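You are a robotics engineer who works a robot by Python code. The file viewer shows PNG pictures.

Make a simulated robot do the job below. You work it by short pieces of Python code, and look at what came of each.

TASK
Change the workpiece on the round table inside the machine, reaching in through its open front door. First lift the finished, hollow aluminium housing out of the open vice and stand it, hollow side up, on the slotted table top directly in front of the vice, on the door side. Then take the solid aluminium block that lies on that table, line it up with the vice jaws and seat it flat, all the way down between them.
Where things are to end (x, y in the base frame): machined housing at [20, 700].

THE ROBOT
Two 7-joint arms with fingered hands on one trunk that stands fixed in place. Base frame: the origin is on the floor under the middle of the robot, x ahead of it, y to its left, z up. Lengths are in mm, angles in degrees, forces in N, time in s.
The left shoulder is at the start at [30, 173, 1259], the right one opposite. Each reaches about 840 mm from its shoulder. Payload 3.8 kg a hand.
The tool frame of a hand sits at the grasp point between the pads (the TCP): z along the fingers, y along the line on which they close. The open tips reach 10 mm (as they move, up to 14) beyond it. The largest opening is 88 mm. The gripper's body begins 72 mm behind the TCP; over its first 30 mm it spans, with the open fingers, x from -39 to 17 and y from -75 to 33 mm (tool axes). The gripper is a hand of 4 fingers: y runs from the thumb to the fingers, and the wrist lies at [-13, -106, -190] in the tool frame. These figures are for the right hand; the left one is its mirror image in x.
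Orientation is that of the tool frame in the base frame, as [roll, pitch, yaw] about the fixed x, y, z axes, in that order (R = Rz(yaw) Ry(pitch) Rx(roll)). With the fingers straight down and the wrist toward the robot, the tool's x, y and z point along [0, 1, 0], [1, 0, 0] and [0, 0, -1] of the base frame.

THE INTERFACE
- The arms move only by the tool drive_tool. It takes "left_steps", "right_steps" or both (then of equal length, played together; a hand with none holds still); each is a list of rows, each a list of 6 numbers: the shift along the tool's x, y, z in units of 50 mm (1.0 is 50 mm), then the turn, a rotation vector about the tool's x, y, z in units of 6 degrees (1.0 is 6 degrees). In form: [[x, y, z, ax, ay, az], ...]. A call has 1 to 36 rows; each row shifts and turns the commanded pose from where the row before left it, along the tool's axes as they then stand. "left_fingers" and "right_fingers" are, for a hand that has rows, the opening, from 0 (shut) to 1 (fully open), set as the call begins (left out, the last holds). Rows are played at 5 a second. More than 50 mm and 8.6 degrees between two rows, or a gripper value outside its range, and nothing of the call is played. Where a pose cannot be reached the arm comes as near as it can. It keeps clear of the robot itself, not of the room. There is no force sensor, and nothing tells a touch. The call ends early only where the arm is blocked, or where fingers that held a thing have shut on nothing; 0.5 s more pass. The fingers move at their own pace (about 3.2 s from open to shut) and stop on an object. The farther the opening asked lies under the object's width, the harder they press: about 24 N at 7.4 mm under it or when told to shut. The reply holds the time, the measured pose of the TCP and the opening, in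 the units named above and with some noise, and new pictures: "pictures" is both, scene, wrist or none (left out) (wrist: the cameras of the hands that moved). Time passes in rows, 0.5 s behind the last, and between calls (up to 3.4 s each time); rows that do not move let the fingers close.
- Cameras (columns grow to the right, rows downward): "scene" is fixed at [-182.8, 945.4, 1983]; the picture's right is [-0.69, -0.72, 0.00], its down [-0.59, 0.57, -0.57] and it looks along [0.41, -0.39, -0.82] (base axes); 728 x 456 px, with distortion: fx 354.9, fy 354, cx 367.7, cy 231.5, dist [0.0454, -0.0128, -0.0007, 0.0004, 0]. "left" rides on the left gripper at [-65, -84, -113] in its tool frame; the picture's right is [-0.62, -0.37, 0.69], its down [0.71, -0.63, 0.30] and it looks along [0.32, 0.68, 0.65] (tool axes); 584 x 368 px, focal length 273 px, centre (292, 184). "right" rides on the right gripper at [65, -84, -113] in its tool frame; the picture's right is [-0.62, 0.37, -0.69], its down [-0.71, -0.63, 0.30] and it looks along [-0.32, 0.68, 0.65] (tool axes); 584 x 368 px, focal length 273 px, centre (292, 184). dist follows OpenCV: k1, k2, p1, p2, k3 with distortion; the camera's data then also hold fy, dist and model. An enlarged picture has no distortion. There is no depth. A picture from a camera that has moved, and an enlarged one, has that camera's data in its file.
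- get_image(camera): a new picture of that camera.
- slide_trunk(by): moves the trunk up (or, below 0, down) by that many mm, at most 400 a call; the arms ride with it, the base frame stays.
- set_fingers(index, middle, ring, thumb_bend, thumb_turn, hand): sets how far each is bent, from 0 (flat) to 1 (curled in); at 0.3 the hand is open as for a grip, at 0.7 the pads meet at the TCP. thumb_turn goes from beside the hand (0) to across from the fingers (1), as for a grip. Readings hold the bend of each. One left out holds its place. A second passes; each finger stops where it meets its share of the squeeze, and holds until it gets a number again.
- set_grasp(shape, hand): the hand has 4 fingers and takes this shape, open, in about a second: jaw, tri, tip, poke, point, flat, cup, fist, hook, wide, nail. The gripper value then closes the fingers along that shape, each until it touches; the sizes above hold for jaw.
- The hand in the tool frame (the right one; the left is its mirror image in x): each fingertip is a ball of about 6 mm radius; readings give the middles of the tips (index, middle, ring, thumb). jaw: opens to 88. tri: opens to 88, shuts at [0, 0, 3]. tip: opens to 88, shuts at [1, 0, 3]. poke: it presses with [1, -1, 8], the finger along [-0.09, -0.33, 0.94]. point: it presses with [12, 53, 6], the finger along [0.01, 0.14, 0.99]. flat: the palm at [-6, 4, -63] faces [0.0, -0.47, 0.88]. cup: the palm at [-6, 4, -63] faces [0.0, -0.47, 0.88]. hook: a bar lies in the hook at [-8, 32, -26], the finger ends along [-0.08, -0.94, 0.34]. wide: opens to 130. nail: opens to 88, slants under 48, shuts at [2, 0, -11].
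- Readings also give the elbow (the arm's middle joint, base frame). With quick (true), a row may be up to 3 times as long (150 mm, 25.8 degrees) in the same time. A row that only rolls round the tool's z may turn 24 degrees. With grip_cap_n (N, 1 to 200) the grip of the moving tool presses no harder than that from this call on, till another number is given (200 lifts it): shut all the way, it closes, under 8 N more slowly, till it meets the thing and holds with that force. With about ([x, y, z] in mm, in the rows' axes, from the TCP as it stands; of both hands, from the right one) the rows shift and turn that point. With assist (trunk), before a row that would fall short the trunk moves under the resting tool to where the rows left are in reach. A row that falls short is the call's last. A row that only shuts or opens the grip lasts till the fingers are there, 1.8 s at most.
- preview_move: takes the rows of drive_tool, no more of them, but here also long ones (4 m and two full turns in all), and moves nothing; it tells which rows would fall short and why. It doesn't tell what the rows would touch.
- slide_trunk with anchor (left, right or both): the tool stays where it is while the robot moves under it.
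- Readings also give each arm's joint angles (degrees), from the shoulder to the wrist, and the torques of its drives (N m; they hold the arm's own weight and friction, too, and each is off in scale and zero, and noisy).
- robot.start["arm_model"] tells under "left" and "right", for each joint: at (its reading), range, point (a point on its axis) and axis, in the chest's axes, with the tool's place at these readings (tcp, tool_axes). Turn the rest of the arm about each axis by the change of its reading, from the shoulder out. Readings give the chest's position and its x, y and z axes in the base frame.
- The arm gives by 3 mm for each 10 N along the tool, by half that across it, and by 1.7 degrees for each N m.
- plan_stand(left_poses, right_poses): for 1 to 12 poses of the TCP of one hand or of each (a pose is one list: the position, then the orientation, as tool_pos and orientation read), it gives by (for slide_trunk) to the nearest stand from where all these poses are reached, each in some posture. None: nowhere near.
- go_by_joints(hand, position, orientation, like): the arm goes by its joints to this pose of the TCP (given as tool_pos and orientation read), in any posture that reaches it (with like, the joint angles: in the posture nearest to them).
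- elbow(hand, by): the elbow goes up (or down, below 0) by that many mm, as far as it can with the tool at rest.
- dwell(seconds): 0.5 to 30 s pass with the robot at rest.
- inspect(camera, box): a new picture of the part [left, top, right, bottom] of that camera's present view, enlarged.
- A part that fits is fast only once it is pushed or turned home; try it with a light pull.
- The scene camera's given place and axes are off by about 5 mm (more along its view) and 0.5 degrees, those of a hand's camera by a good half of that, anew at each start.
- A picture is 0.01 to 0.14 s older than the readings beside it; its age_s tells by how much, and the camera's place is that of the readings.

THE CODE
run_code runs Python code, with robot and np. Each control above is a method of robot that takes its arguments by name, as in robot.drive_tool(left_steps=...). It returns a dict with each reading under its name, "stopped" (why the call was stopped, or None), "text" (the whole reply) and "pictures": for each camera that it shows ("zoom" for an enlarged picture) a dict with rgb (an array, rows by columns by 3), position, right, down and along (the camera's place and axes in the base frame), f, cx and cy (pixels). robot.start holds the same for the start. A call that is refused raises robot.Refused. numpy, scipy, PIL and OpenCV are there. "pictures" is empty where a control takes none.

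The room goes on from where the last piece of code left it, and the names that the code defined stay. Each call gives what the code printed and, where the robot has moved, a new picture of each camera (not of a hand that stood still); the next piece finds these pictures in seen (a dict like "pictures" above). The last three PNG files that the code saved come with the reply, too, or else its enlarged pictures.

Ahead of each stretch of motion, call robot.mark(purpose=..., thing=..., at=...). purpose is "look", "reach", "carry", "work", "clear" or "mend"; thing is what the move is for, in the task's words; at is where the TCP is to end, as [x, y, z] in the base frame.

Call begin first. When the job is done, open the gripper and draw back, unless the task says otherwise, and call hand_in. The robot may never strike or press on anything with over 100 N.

Request:
begin()

```text
The code runs in /workdir/runs/start0.
clock: 0.0
left_tool_pos: [147.8, 525.7, 1316.2]
left_orientation: [-180.0, 0.0, 90.0]
left_opening: 88.0
left_shape: jaw
left_bend: [0.3, 0.3, 0.3, 0.3, 0.97]
left_fingertips: [[-4.7, 49.0, 2.1], [10.2, 50.1, 3.7], [22.5, 49.6, -0.2], [0.0, -49.8, 1.5]]
left_joint angles: [57.8, -14.7, -22.6, 103.3, 30.2, 68.2, -93.5]
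left_joint torques: [0.2, -5.85, 0.89, -4.92, 0.51, -0.03, 0.05]
left_elbow: [-9.5, 249.6, 1570.8]
right_tool_pos: [560.9, 87.7, 1345.0]
right_orientation: [-180.0, 0.0, 90.1]
right_opening: 87.6
right_shape: jaw
right_bend: [0.3, 0.3, 0.3, 0.3, 0.97]
right_fingertips: [[5.5, 49.6, 1.7], [-9.2, 50.0, 2.6], [-23.1, 50.3, 0.3], [0.3, -49.9, 1.6]]
right_joint angles: [-23.8, 43.7, 26.6, 63.9, 118.7, -68.4, -124.9]
right_joint torques: [-2.63, -17.03, 1.74, -6.16, -0.3, 0.18, 0.09]
right_elbow: [250.4, -138.7, 1494.7]
trunk travel left (down, up): [-266.0, 324.0]
chest position: [-0.2, -0.4, 1258.1]
chest axes: [[1.0, 0.0, -0.0002], [0.0, 1.0, -0.0001], [0.0002, 0.0001, 1.0]]
at 0 s; pictures: scene, right, left
```

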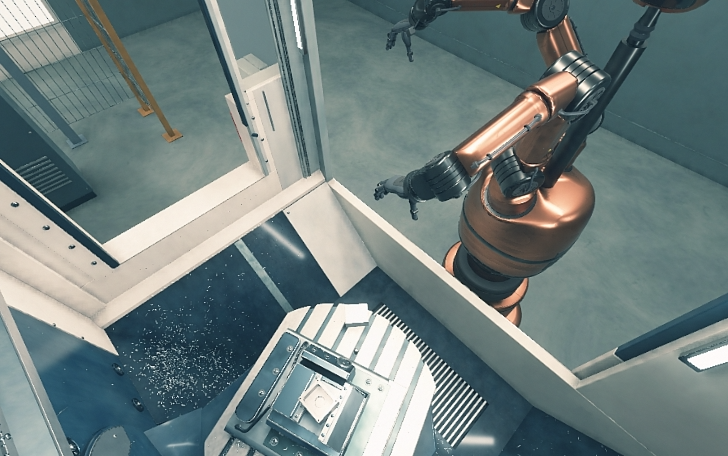

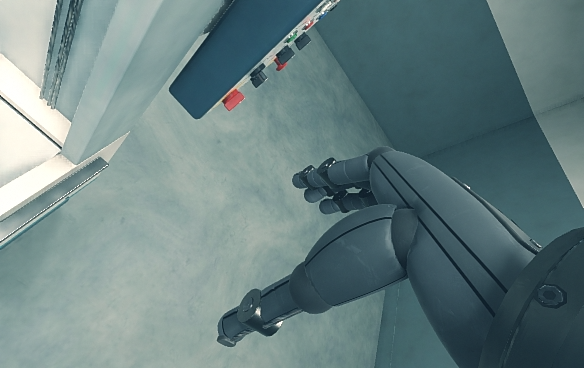

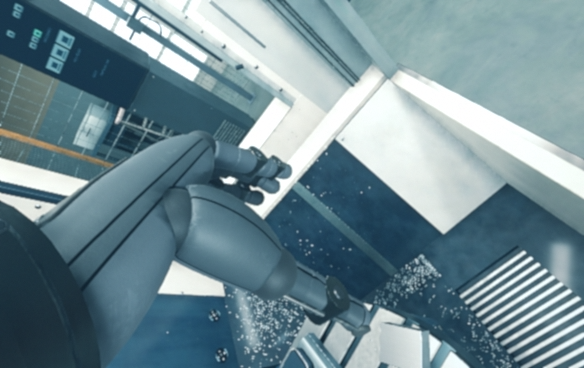

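```python
from PIL import Image
import json
print(robot.start.keys())
for k,v in robot.start['pictures'].items():
    print(k,{a:b for a,b in v.items() if a!='rgb'})
print(robot.start['arm_model'])
z1=robot.inspect(camera='scene',box=[200,280,460,456])
z2=robot.inspect(camera='scene',box=[270,340,390,440])
z3=robot.inspect(camera='scene',box=[310,285,410,355])
for i,z in enumerate([z1,z2,z3]):
    p=z['pictures']['zoom']; print({a:b for a,b in p.items() if a!='rgb'},p['rgb'].shape)
    Image.fromarray(p['rgb']).save(f'z{i}.png')
```

```text
dict_keys(['stopped', 'text', 'clock', 'left_tool_pos', 'left_orientation', 'left_opening', 'left_shape', 'left_bend', 'left_fingertips', 'left_joint angles', 'left_joint torques', 'left_elbow', 'right_tool_pos', 'right_orientation', 'right_opening', 'right_shape', 'right_bend', 'right_fingertips', 'right_joint angles', 'right_joint torques', 'right_elbow', 'trunk travel left (down, up)', 'chest position', 'chest axes', 'pictures', 'arm_model'])
scene {'position': array([-182.8,  945.4, 1983. ]), 'right': array([-0.6936, -0.7204,  0.    ]), 'down': array([-0.5927,  0.5706, -0.5685]), 'along': array([ 0.4095, -0.3943, -0.8227]), 'f': 354.9, 'cx': 367.7, 'cy': 231.5, 'fy': 354.0, 'dist': array([ 0.0454, -0.0128, -0.0007,  0.0004,  0.    ]), 'model': 'radial', 'age_s': 0.051}
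right {'position': array([ 475.9,  153.4, 1456.3]), 'right': array([ 0.3683, -0.6202,  0.6926]), 'down': array([-0.6298, -0.7145, -0.3047]), 'along': array([ 0.6838, -0.324 , -0.6537]), 'f': 273.1, 'cx': 292.0, 'cy': 184.0, 'age_s': 0.039}
left {'position': array([  62.3,  461. , 1428.8]), 'right': array([-0.3686, -0.6198, -0.6928]), 'down': array([-0.6302,  0.7144, -0.304 ]), 'along': array([ 0.6833,  0.3246, -0.654 ]), 'f': 273.1, 'cx': 292.0, 'cy': 184.0, 'age_s': 0.049}
{'left': {'at': [57.82, -14.72, -22.58, 103.25, 30.24, 68.19, -93.55], 'range': [[-129.0, 129.0], [-84.0, 118.0], [-147.0, 147.0], [2.0, 147.0], [-164.0, 164.0], [-115.0, 115.0], [-172.0, 172.0]], 'point': [[29.8, 119.1, -148.3], [29.8, 173.3, 0.3], [16.7, 185.8, 95.3], [-8.6, 249.9, 313.1], [4.9, 350.6, 314.6], [40.9, 538.2, 247.7], [83.0, 538.2, 191.8]], 'axis': [[-0.0002, 0.3428, 0.9394], [-0.8463, 0.5004, -0.1827], [0.1355, -0.1295, -0.9823], [-0.9793, 0.1333, -0.1527], [-0.1777, -0.9267, 0.331], [-0.797, -0.0618, -0.6008], [-0.602, -0.0002, 0.7985]], 'slides': [False, False, False, False, False, False, False], 'tcp': [146.8, 525.6, 57.9], 'tool_axes': [[0.0, 1.0, 0.0002], [1.0, 0.0, 0.0002], [0.0002, 0.0002, -1.0]]}, 'right': {'at': [-23.82, 43.65, 26.63, 63.95, 118.67, -68.42, -124.91], 'range': [[-129.0, 129.0], [-84.0, 118.0], [-147.0, 147.0], [2.0, 147.0], [-164.0, 164.0], [-115.0, 115.0], [-172.0, 172.0]], 'point': [[29.8, -119.4, -148.3], [29.8, -173.6, 0.2], [90.8, -172.3, 75.2], [247.9, -139.3, 237.8], [323.2, -79.4, 270.5], [454.0, 75.0, 276.0], [496.1, 75.0, 220.1]], 'axis': [[0.0002, 0.343, -0.9393], [-0.404, 0.8593, 0.3137], [0.6313, 0.0137, 0.7754], [-0.6578, 0.539, 0.5261], [0.6463, 0.7626, 0.0267], [0.6549, -0.5723, 0.4935], [0.6019, 0.0002, -0.7986]], 'slides': [False, False, False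, False, False, False, False], 'tcp': [559.9, 87.6, 86.2], 'tool_axes': [[-0.0002, 1.0, 0.0002], [1.0, 0.0002, 0.0001], [0.0001, 0.0002, -1.0]]}}
{'position': array([-182.8,  945.4, 1983. ]), 'right': array([-0.6936, -0.7204,  0.    ]), 'down': array([-0.5927,  0.5706, -0.5685]), 'along': array([ 0.4095, -0.3943, -0.8227]), 'f': 926.8, 'cx': 460.8, 'cy': -126.0, 'age_s': 0.051} (453, 728, 3)
{'position': array([-182.8,  945.4, 1983. ]), 'right': array([-0.6936, -0.7204,  0.    ]), 'down': array([-0.5927,  0.5706, -0.5685]), 'along': array([ 0.4095, -0.3943, -0.8227]), 'f': 1637.3, 'cx': 536.6, 'cy': -498.9, 'age_s': 0.051} (453, 728, 3)
{'position': array([-182.8,  945.4, 1983. ]), 'right': array([-0.6936, -0.7204,  0.    ]), 'down': array([-0.5927,  0.5706, -0.5685]), 'along': array([ 0.4095, -0.3943, -0.8227]), 'f': 2308.8, 'cx': 413.8, 'cy': -348.5, 'age_s': 0.051} (453, 728, 3)
at 0 s; pictures: z0.png, z1.png, z2.png
```

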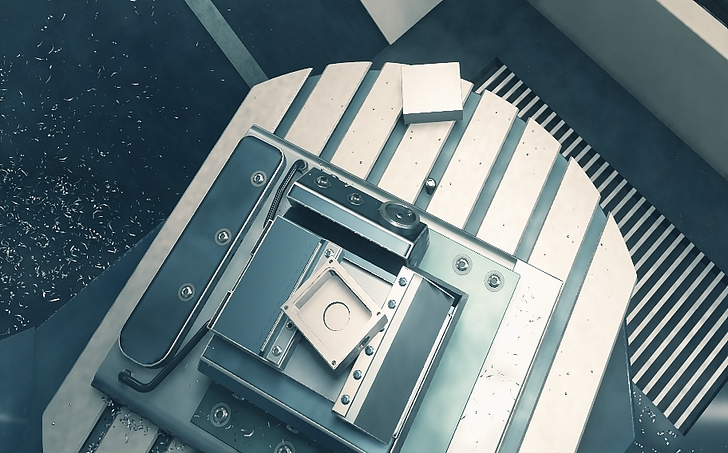

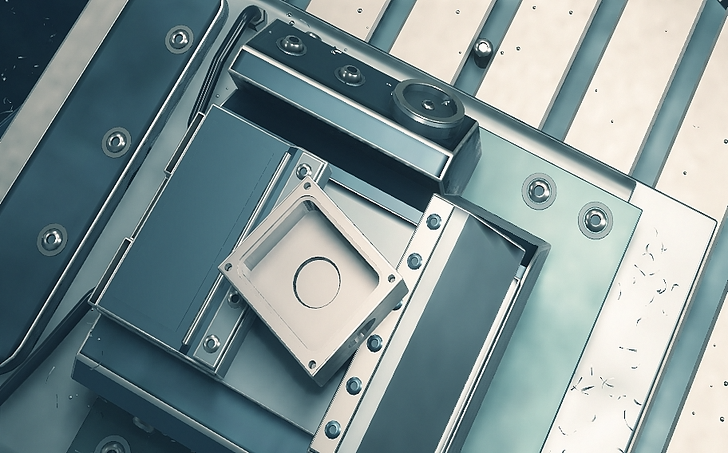

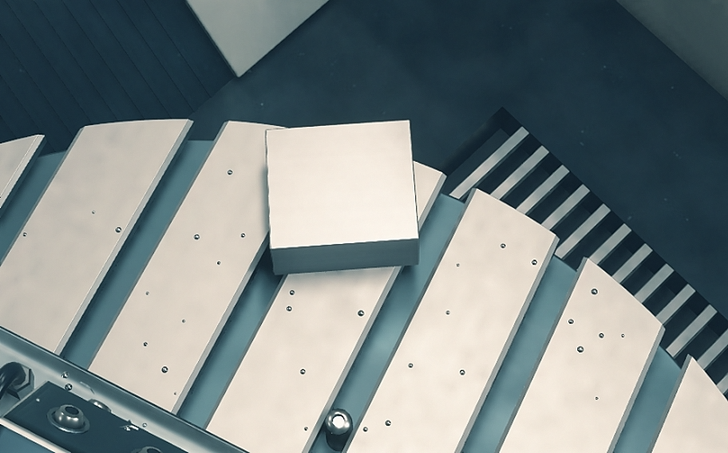

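```python
zs=[z1['pictures']['zoom'],z2['pictures']['zoom'],z3['pictures']['zoom']]
zl=robot.inspect(camera='left',box=[330,280,480,368])['pictures']['zoom']
print({a:b for a,b in zl.items() if a!='rgb'},zl['rgb'].shape)
Image.fromarray(zl['rgb']).save('a.png')
s=robot.get_image(camera='scene')['pictures']['scene']
Image.fromarray(s['rgb']).resize((1456,912),Image.LANCZOS).save('b.png')
l0=robot.get_image(camera='left')['pictures']['left']
Image.fromarray(l0['rgb']).resize((1168,736),Image.LANCZOS).save('c.png')
```

```text
{'position': array([  62.3,  461. , 1428.8]), 'right': array([-0.3686, -0.6198, -0.6928]), 'down': array([-0.6302,  0.7144, -0.304 ]), 'along': array([ 0.6833,  0.3246, -0.654 ]), 'f': 1063.3, 'cx': -147.9, 'cy': -348.4, 'age_s': 0.049} (368, 584, 3)
at 0 s; pictures: a.png, b.png, c.png
```

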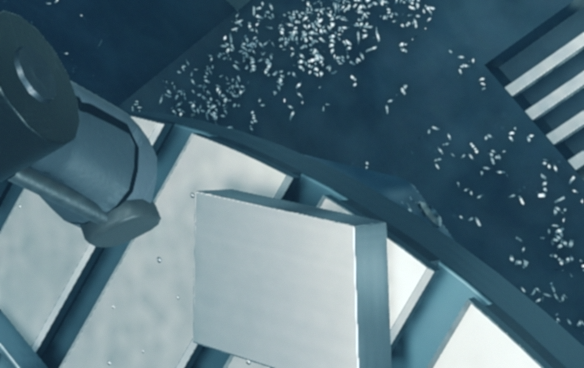

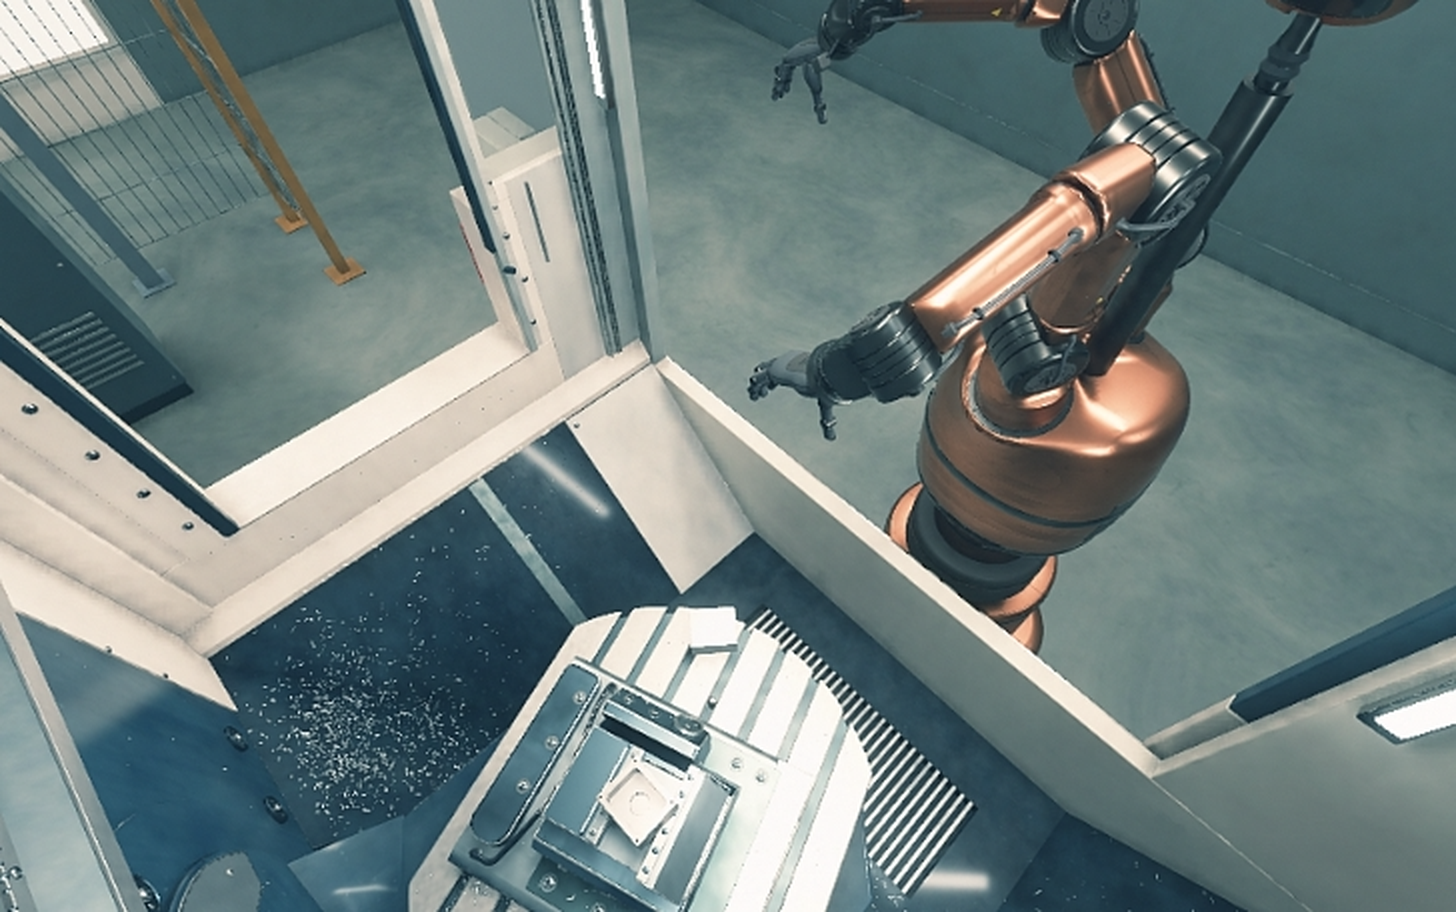

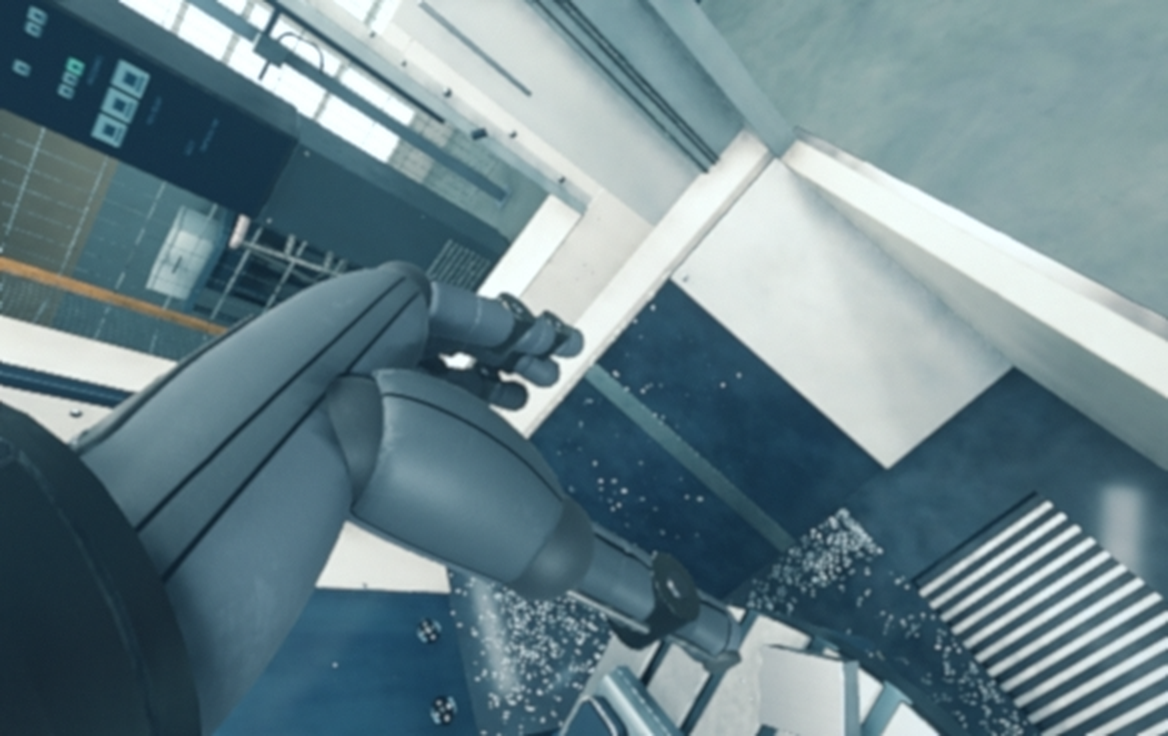

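```python
import cv2
from scipy.spatial.transform import Rotation as Rot
def ray(c,u,v):
    if 'dist' in c:
        K=np.array([[c['f'],0,c['cx']],[0,c['fy'],c['cy']],[0,0,1]])
        x,y=cv2.undistortPoints(np.array([[[u,v]]],float),K,c['dist'])[0,0]
    else:
        x,y=(u-c['cx'])/c['f'],(v-c['cy'])/c['f']
    d=x*c['right']+y*c['down']+c['along']
    return np.array(c['position'],float),d/np.linalg.norm(d)
def tri(*obs):
    A=np.zeros((3,3));b=np.zeros(3);rs=[ray(*o) for o in obs]
    for o,d in rs:
        M=np.eye(3)-np.outer(d,d);A+=M;b+=M@o
    p=np.linalg.solve(A,b)
    return p.round(1),[round(float(np.linalg.norm(np.cross(p-o,d))),1) for o,d in rs]
def onz(c,u,v,z):
    o,d=ray(c,u,v);return (o+d*(z-o[2])/d[2]).round(1)
def proj(c,p):
    q=np.array(p,float)-c['position'];w=q@c['along']
    x,y=q@c['right']/w,q@c['down']/w
    if 'dist' in c:
        k1,k2,p1,p2,k3=c['dist'];r=x*x+y*y;s=1+k1*r+k2*r*r
        x,y=x*s+2*p1*x*y+p2*(r+2*x*x),y*s+p1*(r+2*y*y)+2*p2*x*y
    return np.stack([c['cx']+c['f']*x,c['cy']+c.get('fy',c['f'])*y],-1)
for a,b in [((265,129),(197,194)),((410,120),(355,224)),((271,248),(193,340)),((193,120),(164,123)),((226,122),(192,135)),((473,188),(472,303)),((230,172),(192,196)),((197,237),(159,260)),((443,172),(434,270))]:
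    print(a,tri((zs[2],*a),(zl,*b)))
for a,b in [((683,592),(888,468)),((753,532),(1013,367)),((566,421),(671,279)),((667,357),(800,137)),((657,365),(781,158))]:
    print(a,tri((s,a[0]/2,a[1]/2),(l0,b[0]/2,b[1]/2)))
```

```text
(265, 129) (array([179.8, 691. , 943.8]), [3.8, 3.8])
(410, 120) (array([136.4, 637.8, 944. ]), [2.3, 2.3])
(271, 248) (array([135.7, 728.1, 943.3]), [2.4, 2.4])
(193, 120) (array([222. , 704.4, 905.2]), [3.5, 3.5])
(226, 122) (array([209.1, 693.8, 907.8]), [3.3, 3.3])
(473, 188) (array([ 99.7, 629.5, 909.3]), [3.2, 3.2])
(230, 172) (array([187.8, 709.9, 909.3]), [3.1, 3.1])
(197, 237) (array([174.8, 742.8, 908.1]), [2.9, 2.9])
(443, 172) (array([115.2, 634.3, 909.4]), [3.6, 3.6])
(683, 592) (array([385.3, 558.3, 473.8]), [6.4, 6.4])
(753, 532) (array([385.3, 331.4, 471.9]), [7.2, 7.2])
(566, 421) (array([738.1, 558.5, 776.8]), [9.3, 9.3])
(667, 357) (array([750.5, 268.1, 753.6]), [7.4, 7.4])
(657, 365) (array([731.7, 311.9, 773.7]), [7.6, 7.6])
at 0 s; pictures: none, as the robot has not moved
```

```python
for n,a in zip('ABCD',[(265,129),(410,120),(419,238),(271,248)]): print(n,onz(zs[2],*a,944))
for a in [(274,274),(419,264)]: print(onz(zs[2],*a,908))
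zh=robot.inspect(camera='scene',box=[285,365,365,435])['pictures']['zoom']
print({a:b for a,b in zh.items() if a!='rgb'},zh['rgb'].shape)
Image.fromarray(zh['rgb']).resize((zh['rgb'].shape[1]*2,zh['rgb'].shape[0]*2),Image.LANCZOS).save('a.png')
def ortho(c,z,x0,x1,y0,y1,sc=2,grid=50):
    xs=np.arange(x0,x1,1/sc);ys=np.arange(y1,y0,-1/sc)
    X,Y=np.meshgrid(xs,ys);P=np.stack([X,Y,np.full_like(X,z)],-1)
    uv=proj(c,P).astype(np.float32)
    im=cv2.remap(c['rgb'],uv[...,0],uv[...,1],cv2.INTER_CUBIC).copy()
    if grid:
        for x in range(int(np.ceil(x0/grid))*grid,x1,grid):
            cv2.line(im,(int((x-x0)*sc),0),(int((x-x0)*sc),im.shape[0]),(255,0,0),1);cv2.putText(im,str(x),(int((x-x0)*sc)+2,12),0,.4,(255,0,0))
        for y in range(int(np.ceil(y0/grid))*grid,y1,grid):
            cv2.line(im,(0,int((y1-y)*sc)),(im.shape[1],int((y1-y)*sc)),(255,0,0),1);cv2.putText(im,str(y),(2,int((y1-y)*sc)-2),0,.4,(255,0,0))
    return im
Image.fromarray(ortho(zs[0],908,-200,350,580,1150,1.8)).save('b.png')
```

```text
A [183.6 691.4 944. ]
B [138.8 638.2 944. ]
C [ 93.7 675.8 944. ]
D [137.9 728.6 944. ]
[138.5 728.6 908. ]
[ 94.  675.4 908. ]
{'position': array([-182.8,  945.4, 1983. ]), 'right': array([-0.6936, -0.7204,  0.    ]), 'down': array([-0.5927,  0.5706, -0.5685]), 'along': array([ 0.4095, -0.3943, -0.8227]), 'f': 2344.1, 'cx': 643.9, 'cy': -878.1, 'age_s': 0.051} (453, 728, 3)
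at 0 s; pictures: a.png, b.png
```

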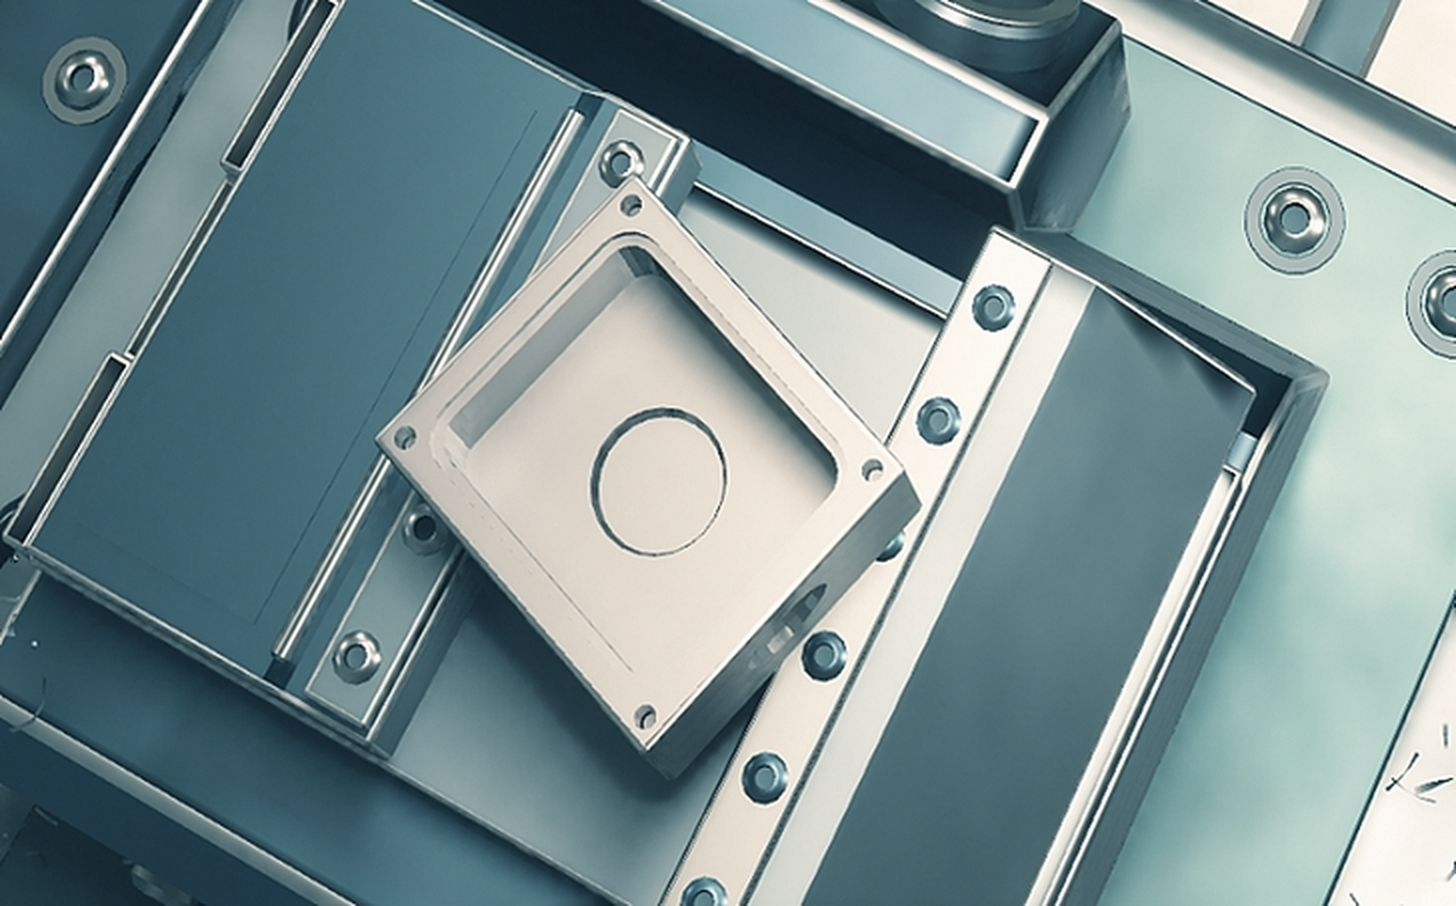

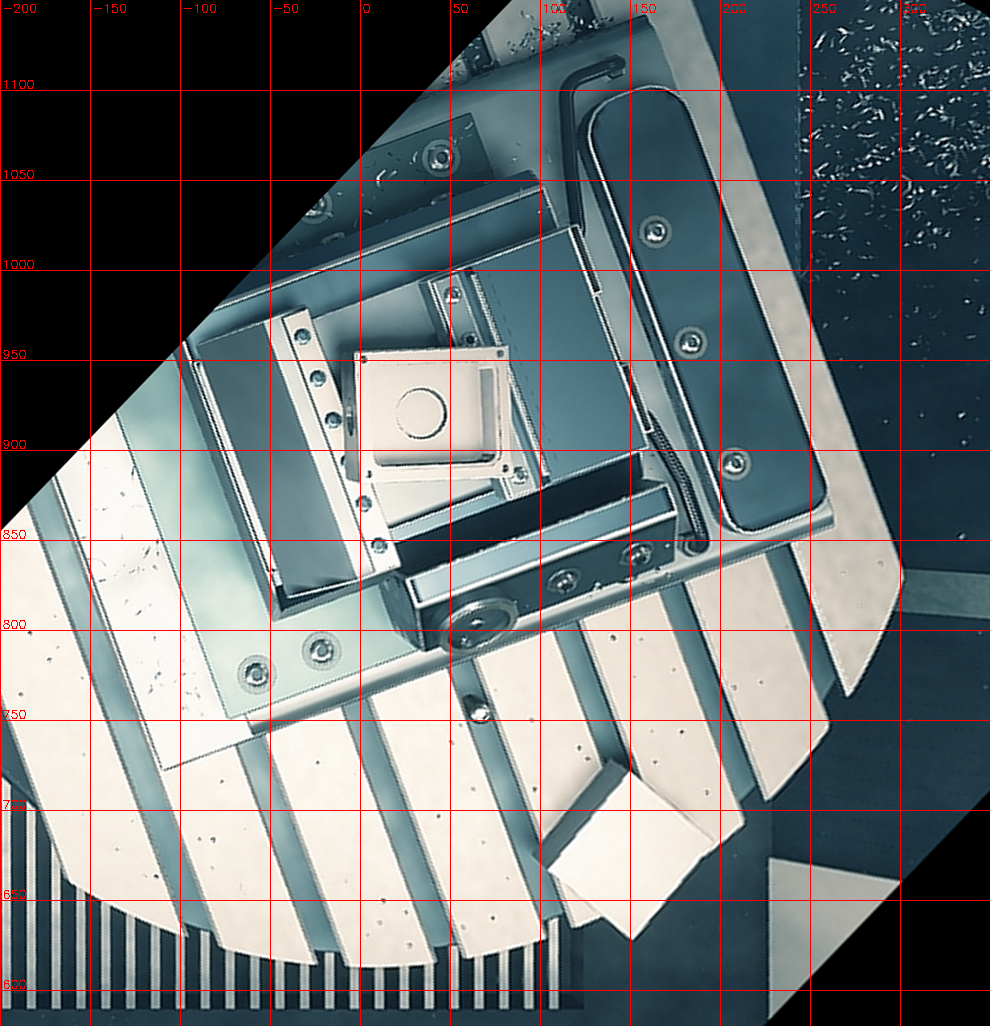

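```python
print('door left',onz(s,575,385,770),onz(s,617,352,770))
H={'a':(634,174),'b':(905,467),'c':(648,752),'d':(375,438)}
for z in (1000,1050,1100):
    P={k:onz(zh,v[0]/2-.25,v[1]/2-.25,z) for k,v in H.items()}
    print(z,P,[np.linalg.norm(P[a]-P[b]).round(1) for a,b in ('ab','bc','cd','da')],np.mean(list(P.values()),0))
    for k,v in (('b',(921,510)),('c',(672,781))):
        o,d=ray(zh,v[0]/2-.25,v[1]/2-.25);t=(P[k][:2]-o[:2])@d[:2]/(d[:2]@d[:2]);print('  bottom',o+t*d)
for z in (1000,1040,1080):
    for yaw in (182,200):
        r=robot.plan_stand(left_poses=[[10,923,z,180,0,yaw]]);print(z,yaw,r['text'])
print(robot.plan_stand(left_poses=[[10,923,1050,180,0,182],[10,923,1130,180,0,182],[20,700,930,180,0,182],[138,683,930,180,0,140],[10,923,1030,180,0,200],[10,923,1130,180,0,200]])['text'])
```

```text
door left [-456.2  302.8  770. ] [-499.9  107.8  770. ]
1000 {'a': array([  61.2,  890.6, 1000. ]), 'b': array([ -16.1,  887. , 1000. ]), 'c': array([ -19.5,  953.5, 1000. ]), 'd': array([  58.5,  957.2, 1000. ])} [np.float64(77.4), np.float64(66.6), np.float64(78.1), np.float64(66.7)] [  21.025  922.075 1000.   ]
  bottom [-16.08610135 887.03970333 951.67650317]
  bottom [-19.50993481 953.69555725 957.50968501]
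1050 {'a': array([  48.8,  893.4, 1050. ]), 'b': array([ -24.6,  890. , 1050. ]), 'c': array([ -27.8,  953.1, 1050. ]), 'd': array([  46.3,  956.6, 1050. ])} [np.float64(73.5), np.float64(63.2), np.float64(74.2), np.float64(63.2)] [  10.675  923.275 1050.   ]
  bottom [ -24.59373167  890.01790631 1004.30630262]
  bottom [ -27.80883719  953.27395156 1009.62825083]
1100 {'a': array([  36.4,  896.2, 1100. ]), 'b': array([ -33.1,  893. , 1100. ]), 'c': array([ -36.1,  952.7, 1100. ]), 'd': array([  34.,  956., 1100.])} [np.float64(69.6), np.float64(59.8), np.float64(70.2), np.float64(59.8)] [3.00000e-01 9.24475e+02 1.10000e+03]
  bottom [ -33.10136199  892.99610929 1056.93610208]
  bottom [ -36.10773956  952.85234588 1061.74681666]
1000 182 by: None
1000 200 by: None
1040 182 by: None
1040 200 by: None
1080 182 by: None
1080 200 by: None
by: None
at 0 s; pictures: scene
```

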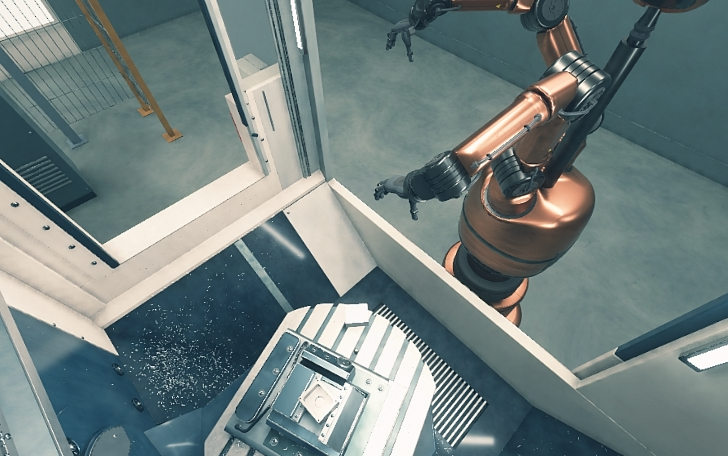

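```python
from scipy.optimize import least_squares
am=robot.start['arm_model']['left']
Q0=np.array(am['at']);PT=np.array(am['point']);AX=np.array(am['axis']);AX/=np.linalg.norm(AX,axis=1)[:,None];RG=np.array(am['range'])
def fk(q,chest=np.array([0,0,1258.]),allp=False):
    R=np.eye(3);t=np.zeros(3);pts=[]
    for i in range(7):
        pts.append(R@PT[i]+t+chest)
        Ri=Rot.from_rotvec(AX[i]*np.radians(q[i]-Q0[i])).as_matrix()
        t=t+R@(PT[i]-Ri@PT[i]);R=R@Ri
    p=R@np.array(am['tcp'])+t+chest;Rt=R@np.array(am['tool_axes']).T
    return (p,Rt,np.array(pts)) if allp else (p,Rt)
def ik(p,R,q0,cz=1258.,w=0.02):
    def f(q):
        a,b=fk(q,np.array([0,0,cz]))
        return np.r_[a-p,Rot.from_matrix(b@R.T).as_rotvec()*300,(q-q0)*w]
    r=least_squares(f,np.clip(q0,RG[:,0]+1.1,RG[:,1]-1.1),bounds=(RG[:,0]+1,RG[:,1]-1))
    return r.x,np.linalg.norm(r.fun[:6])
def Rtool(head,tilt=0,side=0):
    # head: direction of tool y in the base plane; tilt: fingers lean toward +tool y; side: lean toward +tool x
    return (Rot.from_euler('xyz',[180,0,head+90],degrees=True)*Rot.from_euler('x',-tilt,degrees=True)*Rot.from_euler('y',side,degrees=True)).as_matrix()
def eul(R): return Rot.from_matrix(R).as_euler('xyz',degrees=True)
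print(Rtool(90,20).round(2))
for head in (92,110):
  for tilt in (0,5,10,15,20,25,30):
    R=Rtool(head,tilt);out=[]
    for cz in (1258,1200,1150,1100):
        q,e=ik(np.array([0,924,1080]),R,Q0,cz);out.append((cz,round(e,1),round(q[3])))
    print(head,tilt,out,q.round(0),robot.plan_stand(left_poses=[[0,924,1080,*eul(R)]])['text'])
```

```text
[[-1.    0.    0.  ]
 [ 0.    0.94  0.34]
 [ 0.    0.34 -0.94]]
92 0 [(1258, np.float64(18.3), 13), (1200, np.float64(21.1), 13), (1150, np.float64(26.9), 13), (1100, np.float64(35.6), 13)] [ 90.  50. -31.  13.  33.  58.  -5.] by: None
92 5 [(1258, np.float64(4.6), 13), (1200, np.float64(6.9), 13), (1150, np.float64(12.4), 13), (1100, np.float64(20.9), 13)] [ 90.  51. -31.  13.  33.  54.  -6.] by: None
92 10 [(1258, np.float64(0.1), 33), (1200, np.float64(0.1), 31), (1150, np.float64(0.1), 23), (1100, np.float64(6.5), 13)] [ 90.  51. -31.  13.  34.  50.  -6.] by: None
92 15 [(1258, np.float64(0.0), 45), (1200, np.float64(0.0), 44), (1150, np.float64(0.0), 41), (1100, np.float64(0.1), 32)] [ 83.  44. -36.  32.  43.  37. -17.] by: None
92 20 [(1258, np.float64(0.0), 52), (1200, np.float64(0.0), 53), (1150, np.float64(0.0), 50), (1100, np.float64(0.0), 45)] [ 79.  40. -36.  45.  51.  26. -29.] by: 0.0
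92 25 [(1258, np.float64(0.0), 58), (1200, np.float64(0.0), 59), (1150, np.float64(0.0), 57), (1100, np.float64(0.0), 54)] [ 79.  36. -30.  54.  62.  17. -44.] by: 0.0
92 30 [(1258, np.float64(0.0), 62), (1200, np.float64(0.0), 63), (1150, np.float64(0.0), 63), (1100, np.float64(0.0), 60)] [ 83.  33. -20.  60.  91.   9. -80.] by: 0.0
110 0 [(1258, np.float64(19.3), 13), (1200, np.float64(22.1), 13), (1150, np.float64(27.9), 13), (1100, np.float64(36.6), 13)] [ 86.  51. -40.  13.  26.  59.  17.] by: None
110 5 [(1258, np.float64(6.5), 13), (1200, np.float64(8.8), 13), (1150, np.float64(14.2), 13), (1100, np.float64(22.7), 13)] [ 85.  51. -41.  13.  25.  56.  19.] by: None
110 10 [(1258, np.float64(0.1), 30), (1200, np.float64(0.1), 27), (1150, np.float64(1.0), 15), (1100, np.float64(9.1), 13)] [ 84.  52. -43.  13.  24.  52.  20.] by: None
110 15 [(1258, np.float64(0.1), 42), (1200, np.float64(0.0), 41), (1150, np.float64(0.1), 37), (1100, np.float64(0.1), 28)] [ 77.  48. -52.  28.  29.  41.  17.] by: None
110 20 [(1258, np.float64(0.1), 49), (1200, np.float64(0.0), 50), (1150, np.float64(0.0), 47), (1100, np.float64(0.0), 42)] [ 68.  47. -61.  42.  38.  30.  11.] by: None
110 25 [(1258, np.float64(0.0), 55), (1200, np.float64(0.1), 56), (1150, np.float64(0.1), 54), (1100, np.float64(0.0), 51)] [ 62.  47. -67.  51.  46.  21.   4.] by: 0.0
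110 30 [(1258, np.float64(0.0), 59), (1200, np.float64(0.0), 60), (1150, np.float64(0.0), 60), (1100, np.float64(0.1), 57)] [ 84.  34.  -6.  57. 104. -19. -93.] by: 0.0
at 0 s; pictures: scene
```

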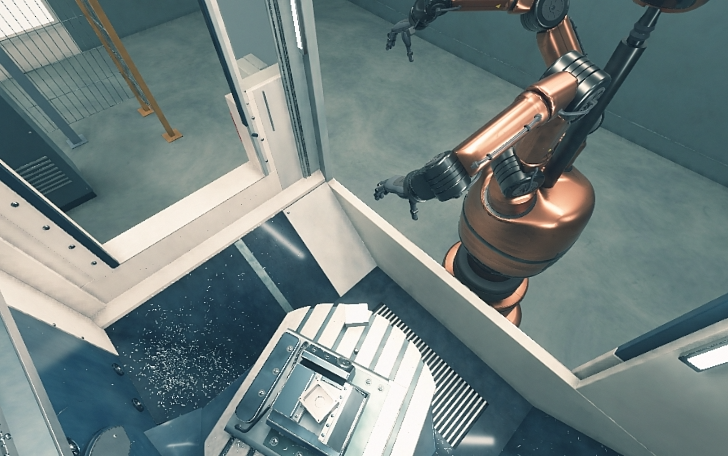

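```python
from scipy.spatial.transform import Slerp
cmd=[np.array(robot.start['left_tool_pos'],float),Rot.from_euler('xyz',robot.start['left_orientation'],degrees=True).as_matrix()]
def rows_from(poses,start=None):
    p,R=start or cmd;rows=[]
    for p1,R1 in poses:
        p1=np.array(p1,float)
        rows.append([*(R.T@(p1-p)/50),*(np.degrees(Rot.from_matrix(R.T@R1).as_rotvec())/6)]);p,R=p1,R1
    return [[float(x) for x in r] for r in rows]
def line(a,b,step=30,ang=6,n=None):
    p0,R0=a;p1,R1=b;p0=np.array(p0,float);p1=np.array(p1,float)
    rv=Rot.from_matrix(R0.T@R1).as_rotvec()
    n=n or int(max(1,np.ceil(np.linalg.norm(p1-p0)/step),np.ceil(np.degrees(np.linalg.norm(rv))/ang)))
    return [(p0+(p1-p0)*i/n,R0@Rot.from_rotvec(rv*i/n).as_matrix()) for i in range(1,n+1)]
for head in (92,110):
  for tilt in (8,12,15,18,22):
    R=Rtool(head,tilt)
    r=robot.preview_move(left_steps=rows_from([([20,780,1220],R),([0,924,1160],R),([0,924,1060],R)]))
    print(head,tilt,r['text'])
```

```text
92 8 every row is in reach
left fingertips at the last pose, as now bent (base frame): [[2.0, 973.0, 1065.0], [-12.0, 974.0, 1064.0], [-26.0, 973.0, 1067.0], [1.0, 875.0, 1052.0]]
92 12 every row is in reach
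left fingertips at the last pose, as now bent (base frame): [[3.0, 973.0, 1068.0], [-12.0, 973.0, 1068.0], [-25.0, 972.0, 1071.0], [1.0, 875.0, 1049.0]]
92 15 every row is in reach
left fingertips at the last pose, as now bent (base frame): [[3.0, 972.0, 1071.0], [-12.0, 973.0, 1070.0], [-25.0, 972.0, 1073.0], [1.0, 876.0, 1046.0]]
92 18 every row is in reach
left fingertips at the last pose, as now bent (base frame): [[3.0, 971.0, 1073.0], [-11.0, 972.0, 1073.0], [-25.0, 971.0, 1076.0], [1.0, 877.0, 1044.0]]
92 22 every row is in reach
left fingertips at the last pose, as now bent (base frame): [[3.0, 970.0, 1077.0], [-11.0, 971.0, 1076.0], [-25.0, 970.0, 1079.0], [1.0, 878.0, 1041.0]]
110 8 left hand would fall short: row 2 (row 2: the arm is stretched; short by 7.0 mm and 0.0 degrees; another posture of the arm reaches the last pose; with assist the robot looks for a place from which the rows are in reach)
left fingertips at the last pose, as now bent (base frame): [[-13.0, 972.0, 1065.0], [-26.0, 968.0, 1064.0], [-39.0, 963.0, 1067.0], [16.0, 878.0, 1052.0]]
110 12 every row is in reach
left fingertips at the last pose, as now bent (base frame): [[-13.0, 971.0, 1068.0], [-26.0, 968.0, 1068.0], [-39.0, 962.0, 1071.0], [16.0, 878.0, 1049.0]]
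110 15 every row is in reach
left fingertips at the last pose, as now bent (base frame): [[-12.0, 971.0, 1071.0], [-26.0, 967.0, 1070.0], [-39.0, 962.0, 1073.0], [16.0, 879.0, 1046.0]]
110 18 every row is in reach
left fingertips at the last pose, as now bent (base frame): [[-12.0, 970.0, 1073.0], [-26.0, 967.0, 1073.0], [-39.0, 961.0, 1076.0], [15.0, 880.0, 1044.0]]
110 22 every row is in reach
left fingertips at the last pose, as now bent (base frame): [[-12.0, 969.0, 1077.0], [-25.0, 966.0, 1076.0], [-38.0, 960.0, 1079.0], [15.0, 881.0, 1041.0]]
at 0 s; pictures: scene
```

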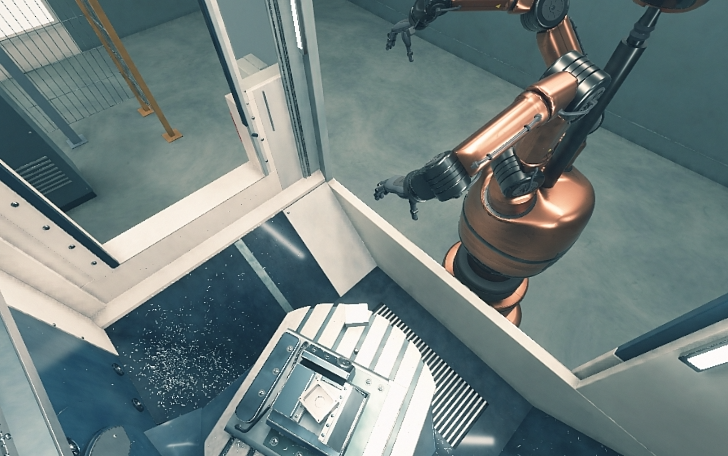

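```python
c0=robot.start['pictures']['left'];R_=cmd[1]
CAM={'position':R_.T@(c0['position']-cmd[0]),**{k:R_.T@c0[k] for k in('right','down','along')}}
print(CAM)
def camat(p,R): return {'position':np.array(p)+R@CAM['position'],**{k:R@CAM[k] for k in('right','down','along')},'f':273.1,'cx':292,'cy':184}
goal=([0,900,1180],Rtool(92,12))
for p,R in line(cmd,goal,n=16):
    c=camat(p,R);print(p.round(),eul(R).round(),proj(c,[0,924,1100]).round(),proj(c,[138,683,944]).round(),proj(c,[20,700,908]).round())
```

```text
{'position': array([ -64.7,  -85.5, -112.6]), 'right': array([-0.6198, -0.3686,  0.6928]), 'down': array([ 0.7144, -0.6302,  0.304 ]), 'along': array([0.3246, 0.6833, 0.654 ])}
[ 139.  549. 1308.] [179.  -1.  96.] [254. 524.] [401. 323.] [449. 412.]
[ 129.  572. 1299.] [179.  -1. 101.] [250. 476.] [408. 305.] [448. 394.]
[ 120.  596. 1291.] [178.  -2. 107.] [249. 435.] [417. 288.] [451. 379.]
[ 111.  619. 1282.] [177.  -2. 113.] [250. 401.] [430. 274.] [458. 366.]
[ 102.  643. 1274.] [176.  -2. 119.] [253. 370.] [446. 262.] [467. 356.]
[  92.  666. 1265.] [176.  -2. 124.] [258. 344.] [466. 252.] [479. 349.]
[  83.  689. 1257.] [175.  -3. 130.] [264. 321.] [491. 245.] [494. 346.]
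[  74.  713. 1248.] [174.  -3. 136.] [271. 300.] [522. 241.] [513. 346.]
[  65.  736. 1240.] [173.  -3. 142.] [280. 282.] [560. 241.] [536. 352.]
[  55.  760. 1231.] [172.  -2. 148.] [290. 267.] [609. 248.] [563. 363.]
[  46.  783. 1223.] [172.  -2. 153.] [300. 255.] [671. 263.] [595. 382.]
[  37.  806. 1214.] [171.  -2. 159.] [312. 245.] [755. 292.] [633. 412.]
[  28.  830. 1206.] [170.  -2. 165.] [326. 238.] [873. 343.] [679. 454.]
[  18.  853. 1197.] [169.  -1. 171.] [340. 235.] [1052.  436.] [734. 516.]
[   9.  877. 1189.] [169.  -1. 176.] [355. 237.] [1358.  617.] [799. 603.]
[   0.  900. 1180.] [ 168.    0. -178.] [372. 245.] [2006. 1044.] [877. 728.]
at 0 s; pictures: none, as the robot has not moved
```

```python
log=[]
def meas(r): return np.array(r['left_tool_pos']),Rot.from_euler('xyz',r['left_orientation'],degrees=True).as_matrix()
def show(r):
    for k in ('stopped','clock','left_tool_pos','left_orientation','left_opening','left_bend','left_fingertips','left_joint angles','left_joint torques','left_elbow','chest position'):
        print(k,r.get(k))
    p,R=meas(r);print('tips base',(p+np.array(r['left_fingertips'])@R.T).round(1).tolist())
def go(poses,**kw):
    global cmd
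    r=robot.drive_tool(left_steps=rows_from(poses),**kw)
    cmd=[np.array(poses[-1][0],float),poses[-1][1]]
    log.append(r);print('cmd',cmd[0].round(1),eul(cmd[1]).round(1));show(r)
    return r
g1=([40,790,1225],Rtool(86,10))
print(proj(camat(*g1),[0,924,1100]))
path=line(cmd,g1,step=30,ang=7.5)
print(robot.preview_move(left_steps=rows_from(path))['text'])
robot.mark(purpose='reach',thing='machined housing',at=[0,924,1082])
r=go(path)
```

```text
[322.23909749 215.16721265]
every row is in reach
left fingertips at the last pose, as now bent (base frame): [[47.0, 838.0, 1232.0], [34.0, 840.0, 1231.0], [20.0, 841.0, 1234.0], [36.0, 741.0, 1215.0]]
cmd [  40.  790. 1225.] [170.   0. 176.]
stopped None
clock 3.0
left_tool_pos [35.7, 788.2, 1227.3]
left_orientation [170.2, 0.0, 176.0]
left_opening 88.0
left_bend [0.3, 0.3, 0.3, 0.3, 0.97]
left_fingertips [[-4.7, 49.0, 2.1], [10.2, 50.1, 3.7], [22.5, 49.6, -0.2], [0.0, -49.8, 1.5]]
left_joint angles [61.0, 15.4, -39.6, 86.6, 51.0, 20.1, -46.6]
left_joint torques [0.0, -11.6, -1.04, -4.98, 0.33, -0.51, 0.02]
left_elbow [67.6, 382.4, 1508.2]
chest position [-0.3, -0.7, 1258.1]
tips base [[43.8, 836.4, 1233.6], [29.0, 838.8, 1232.2], [16.7, 838.5, 1235.9], [32.3, 739.5, 1217.3]]
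at 3 s; pictures: scene, left
```

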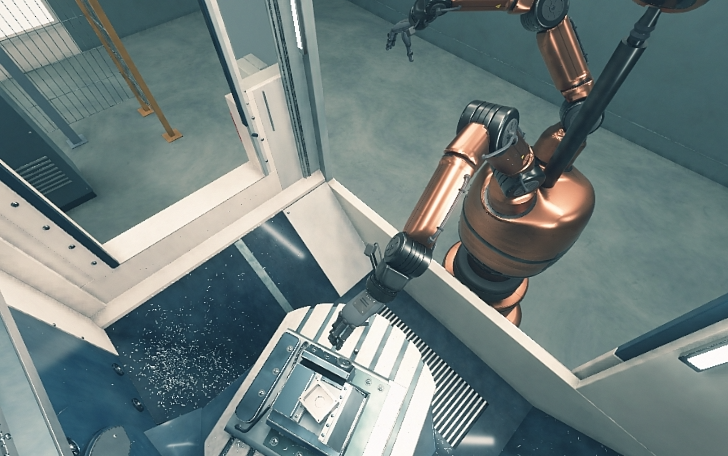

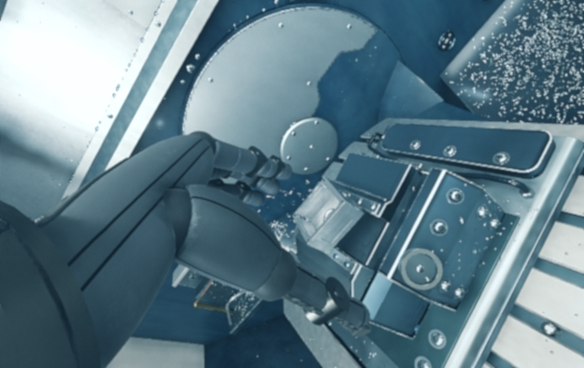

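```python
def big(c,name,k=2): Image.fromarray(c['rgb']).resize((c['rgb'].shape[1]*k,c['rgb'].shape[0]*k),Image.LANCZOS).save(name)
l1=seen['left'];s1=seen['scene']
rr=robot.inspect(camera='left',box=[275,160,405,260]);l1a=rr['pictures']['zoom'];print(rr['text'])
l1b=robot.inspect(camera='left',box=[270,130,520,350])['pictures']['zoom']
print({a:b for a,b in l1a.items() if a!='rgb'})
big(l1a,'a.png');big(l1b,'b.png')
s1a=robot.inspect(camera='scene',box=[310,285,410,355])['pictures']['zoom'];big(s1a,'c.png')
```

```text
3.68 times; it has an f, cx and cy of its own
{'position': array([  93.2,  683.8, 1326.1]), 'right': array([ 0.6011, -0.2874, -0.7458]), 'down': array([-0.7531, -0.5161, -0.408 ]), 'along': array([-0.2676,  0.8069, -0.5266]), 'f': 1005.1, 'cx': 115.4, 'cy': 88.3, 'age_s': 0.024}
at 3 s; pictures: a.png, b.png, c.png
```

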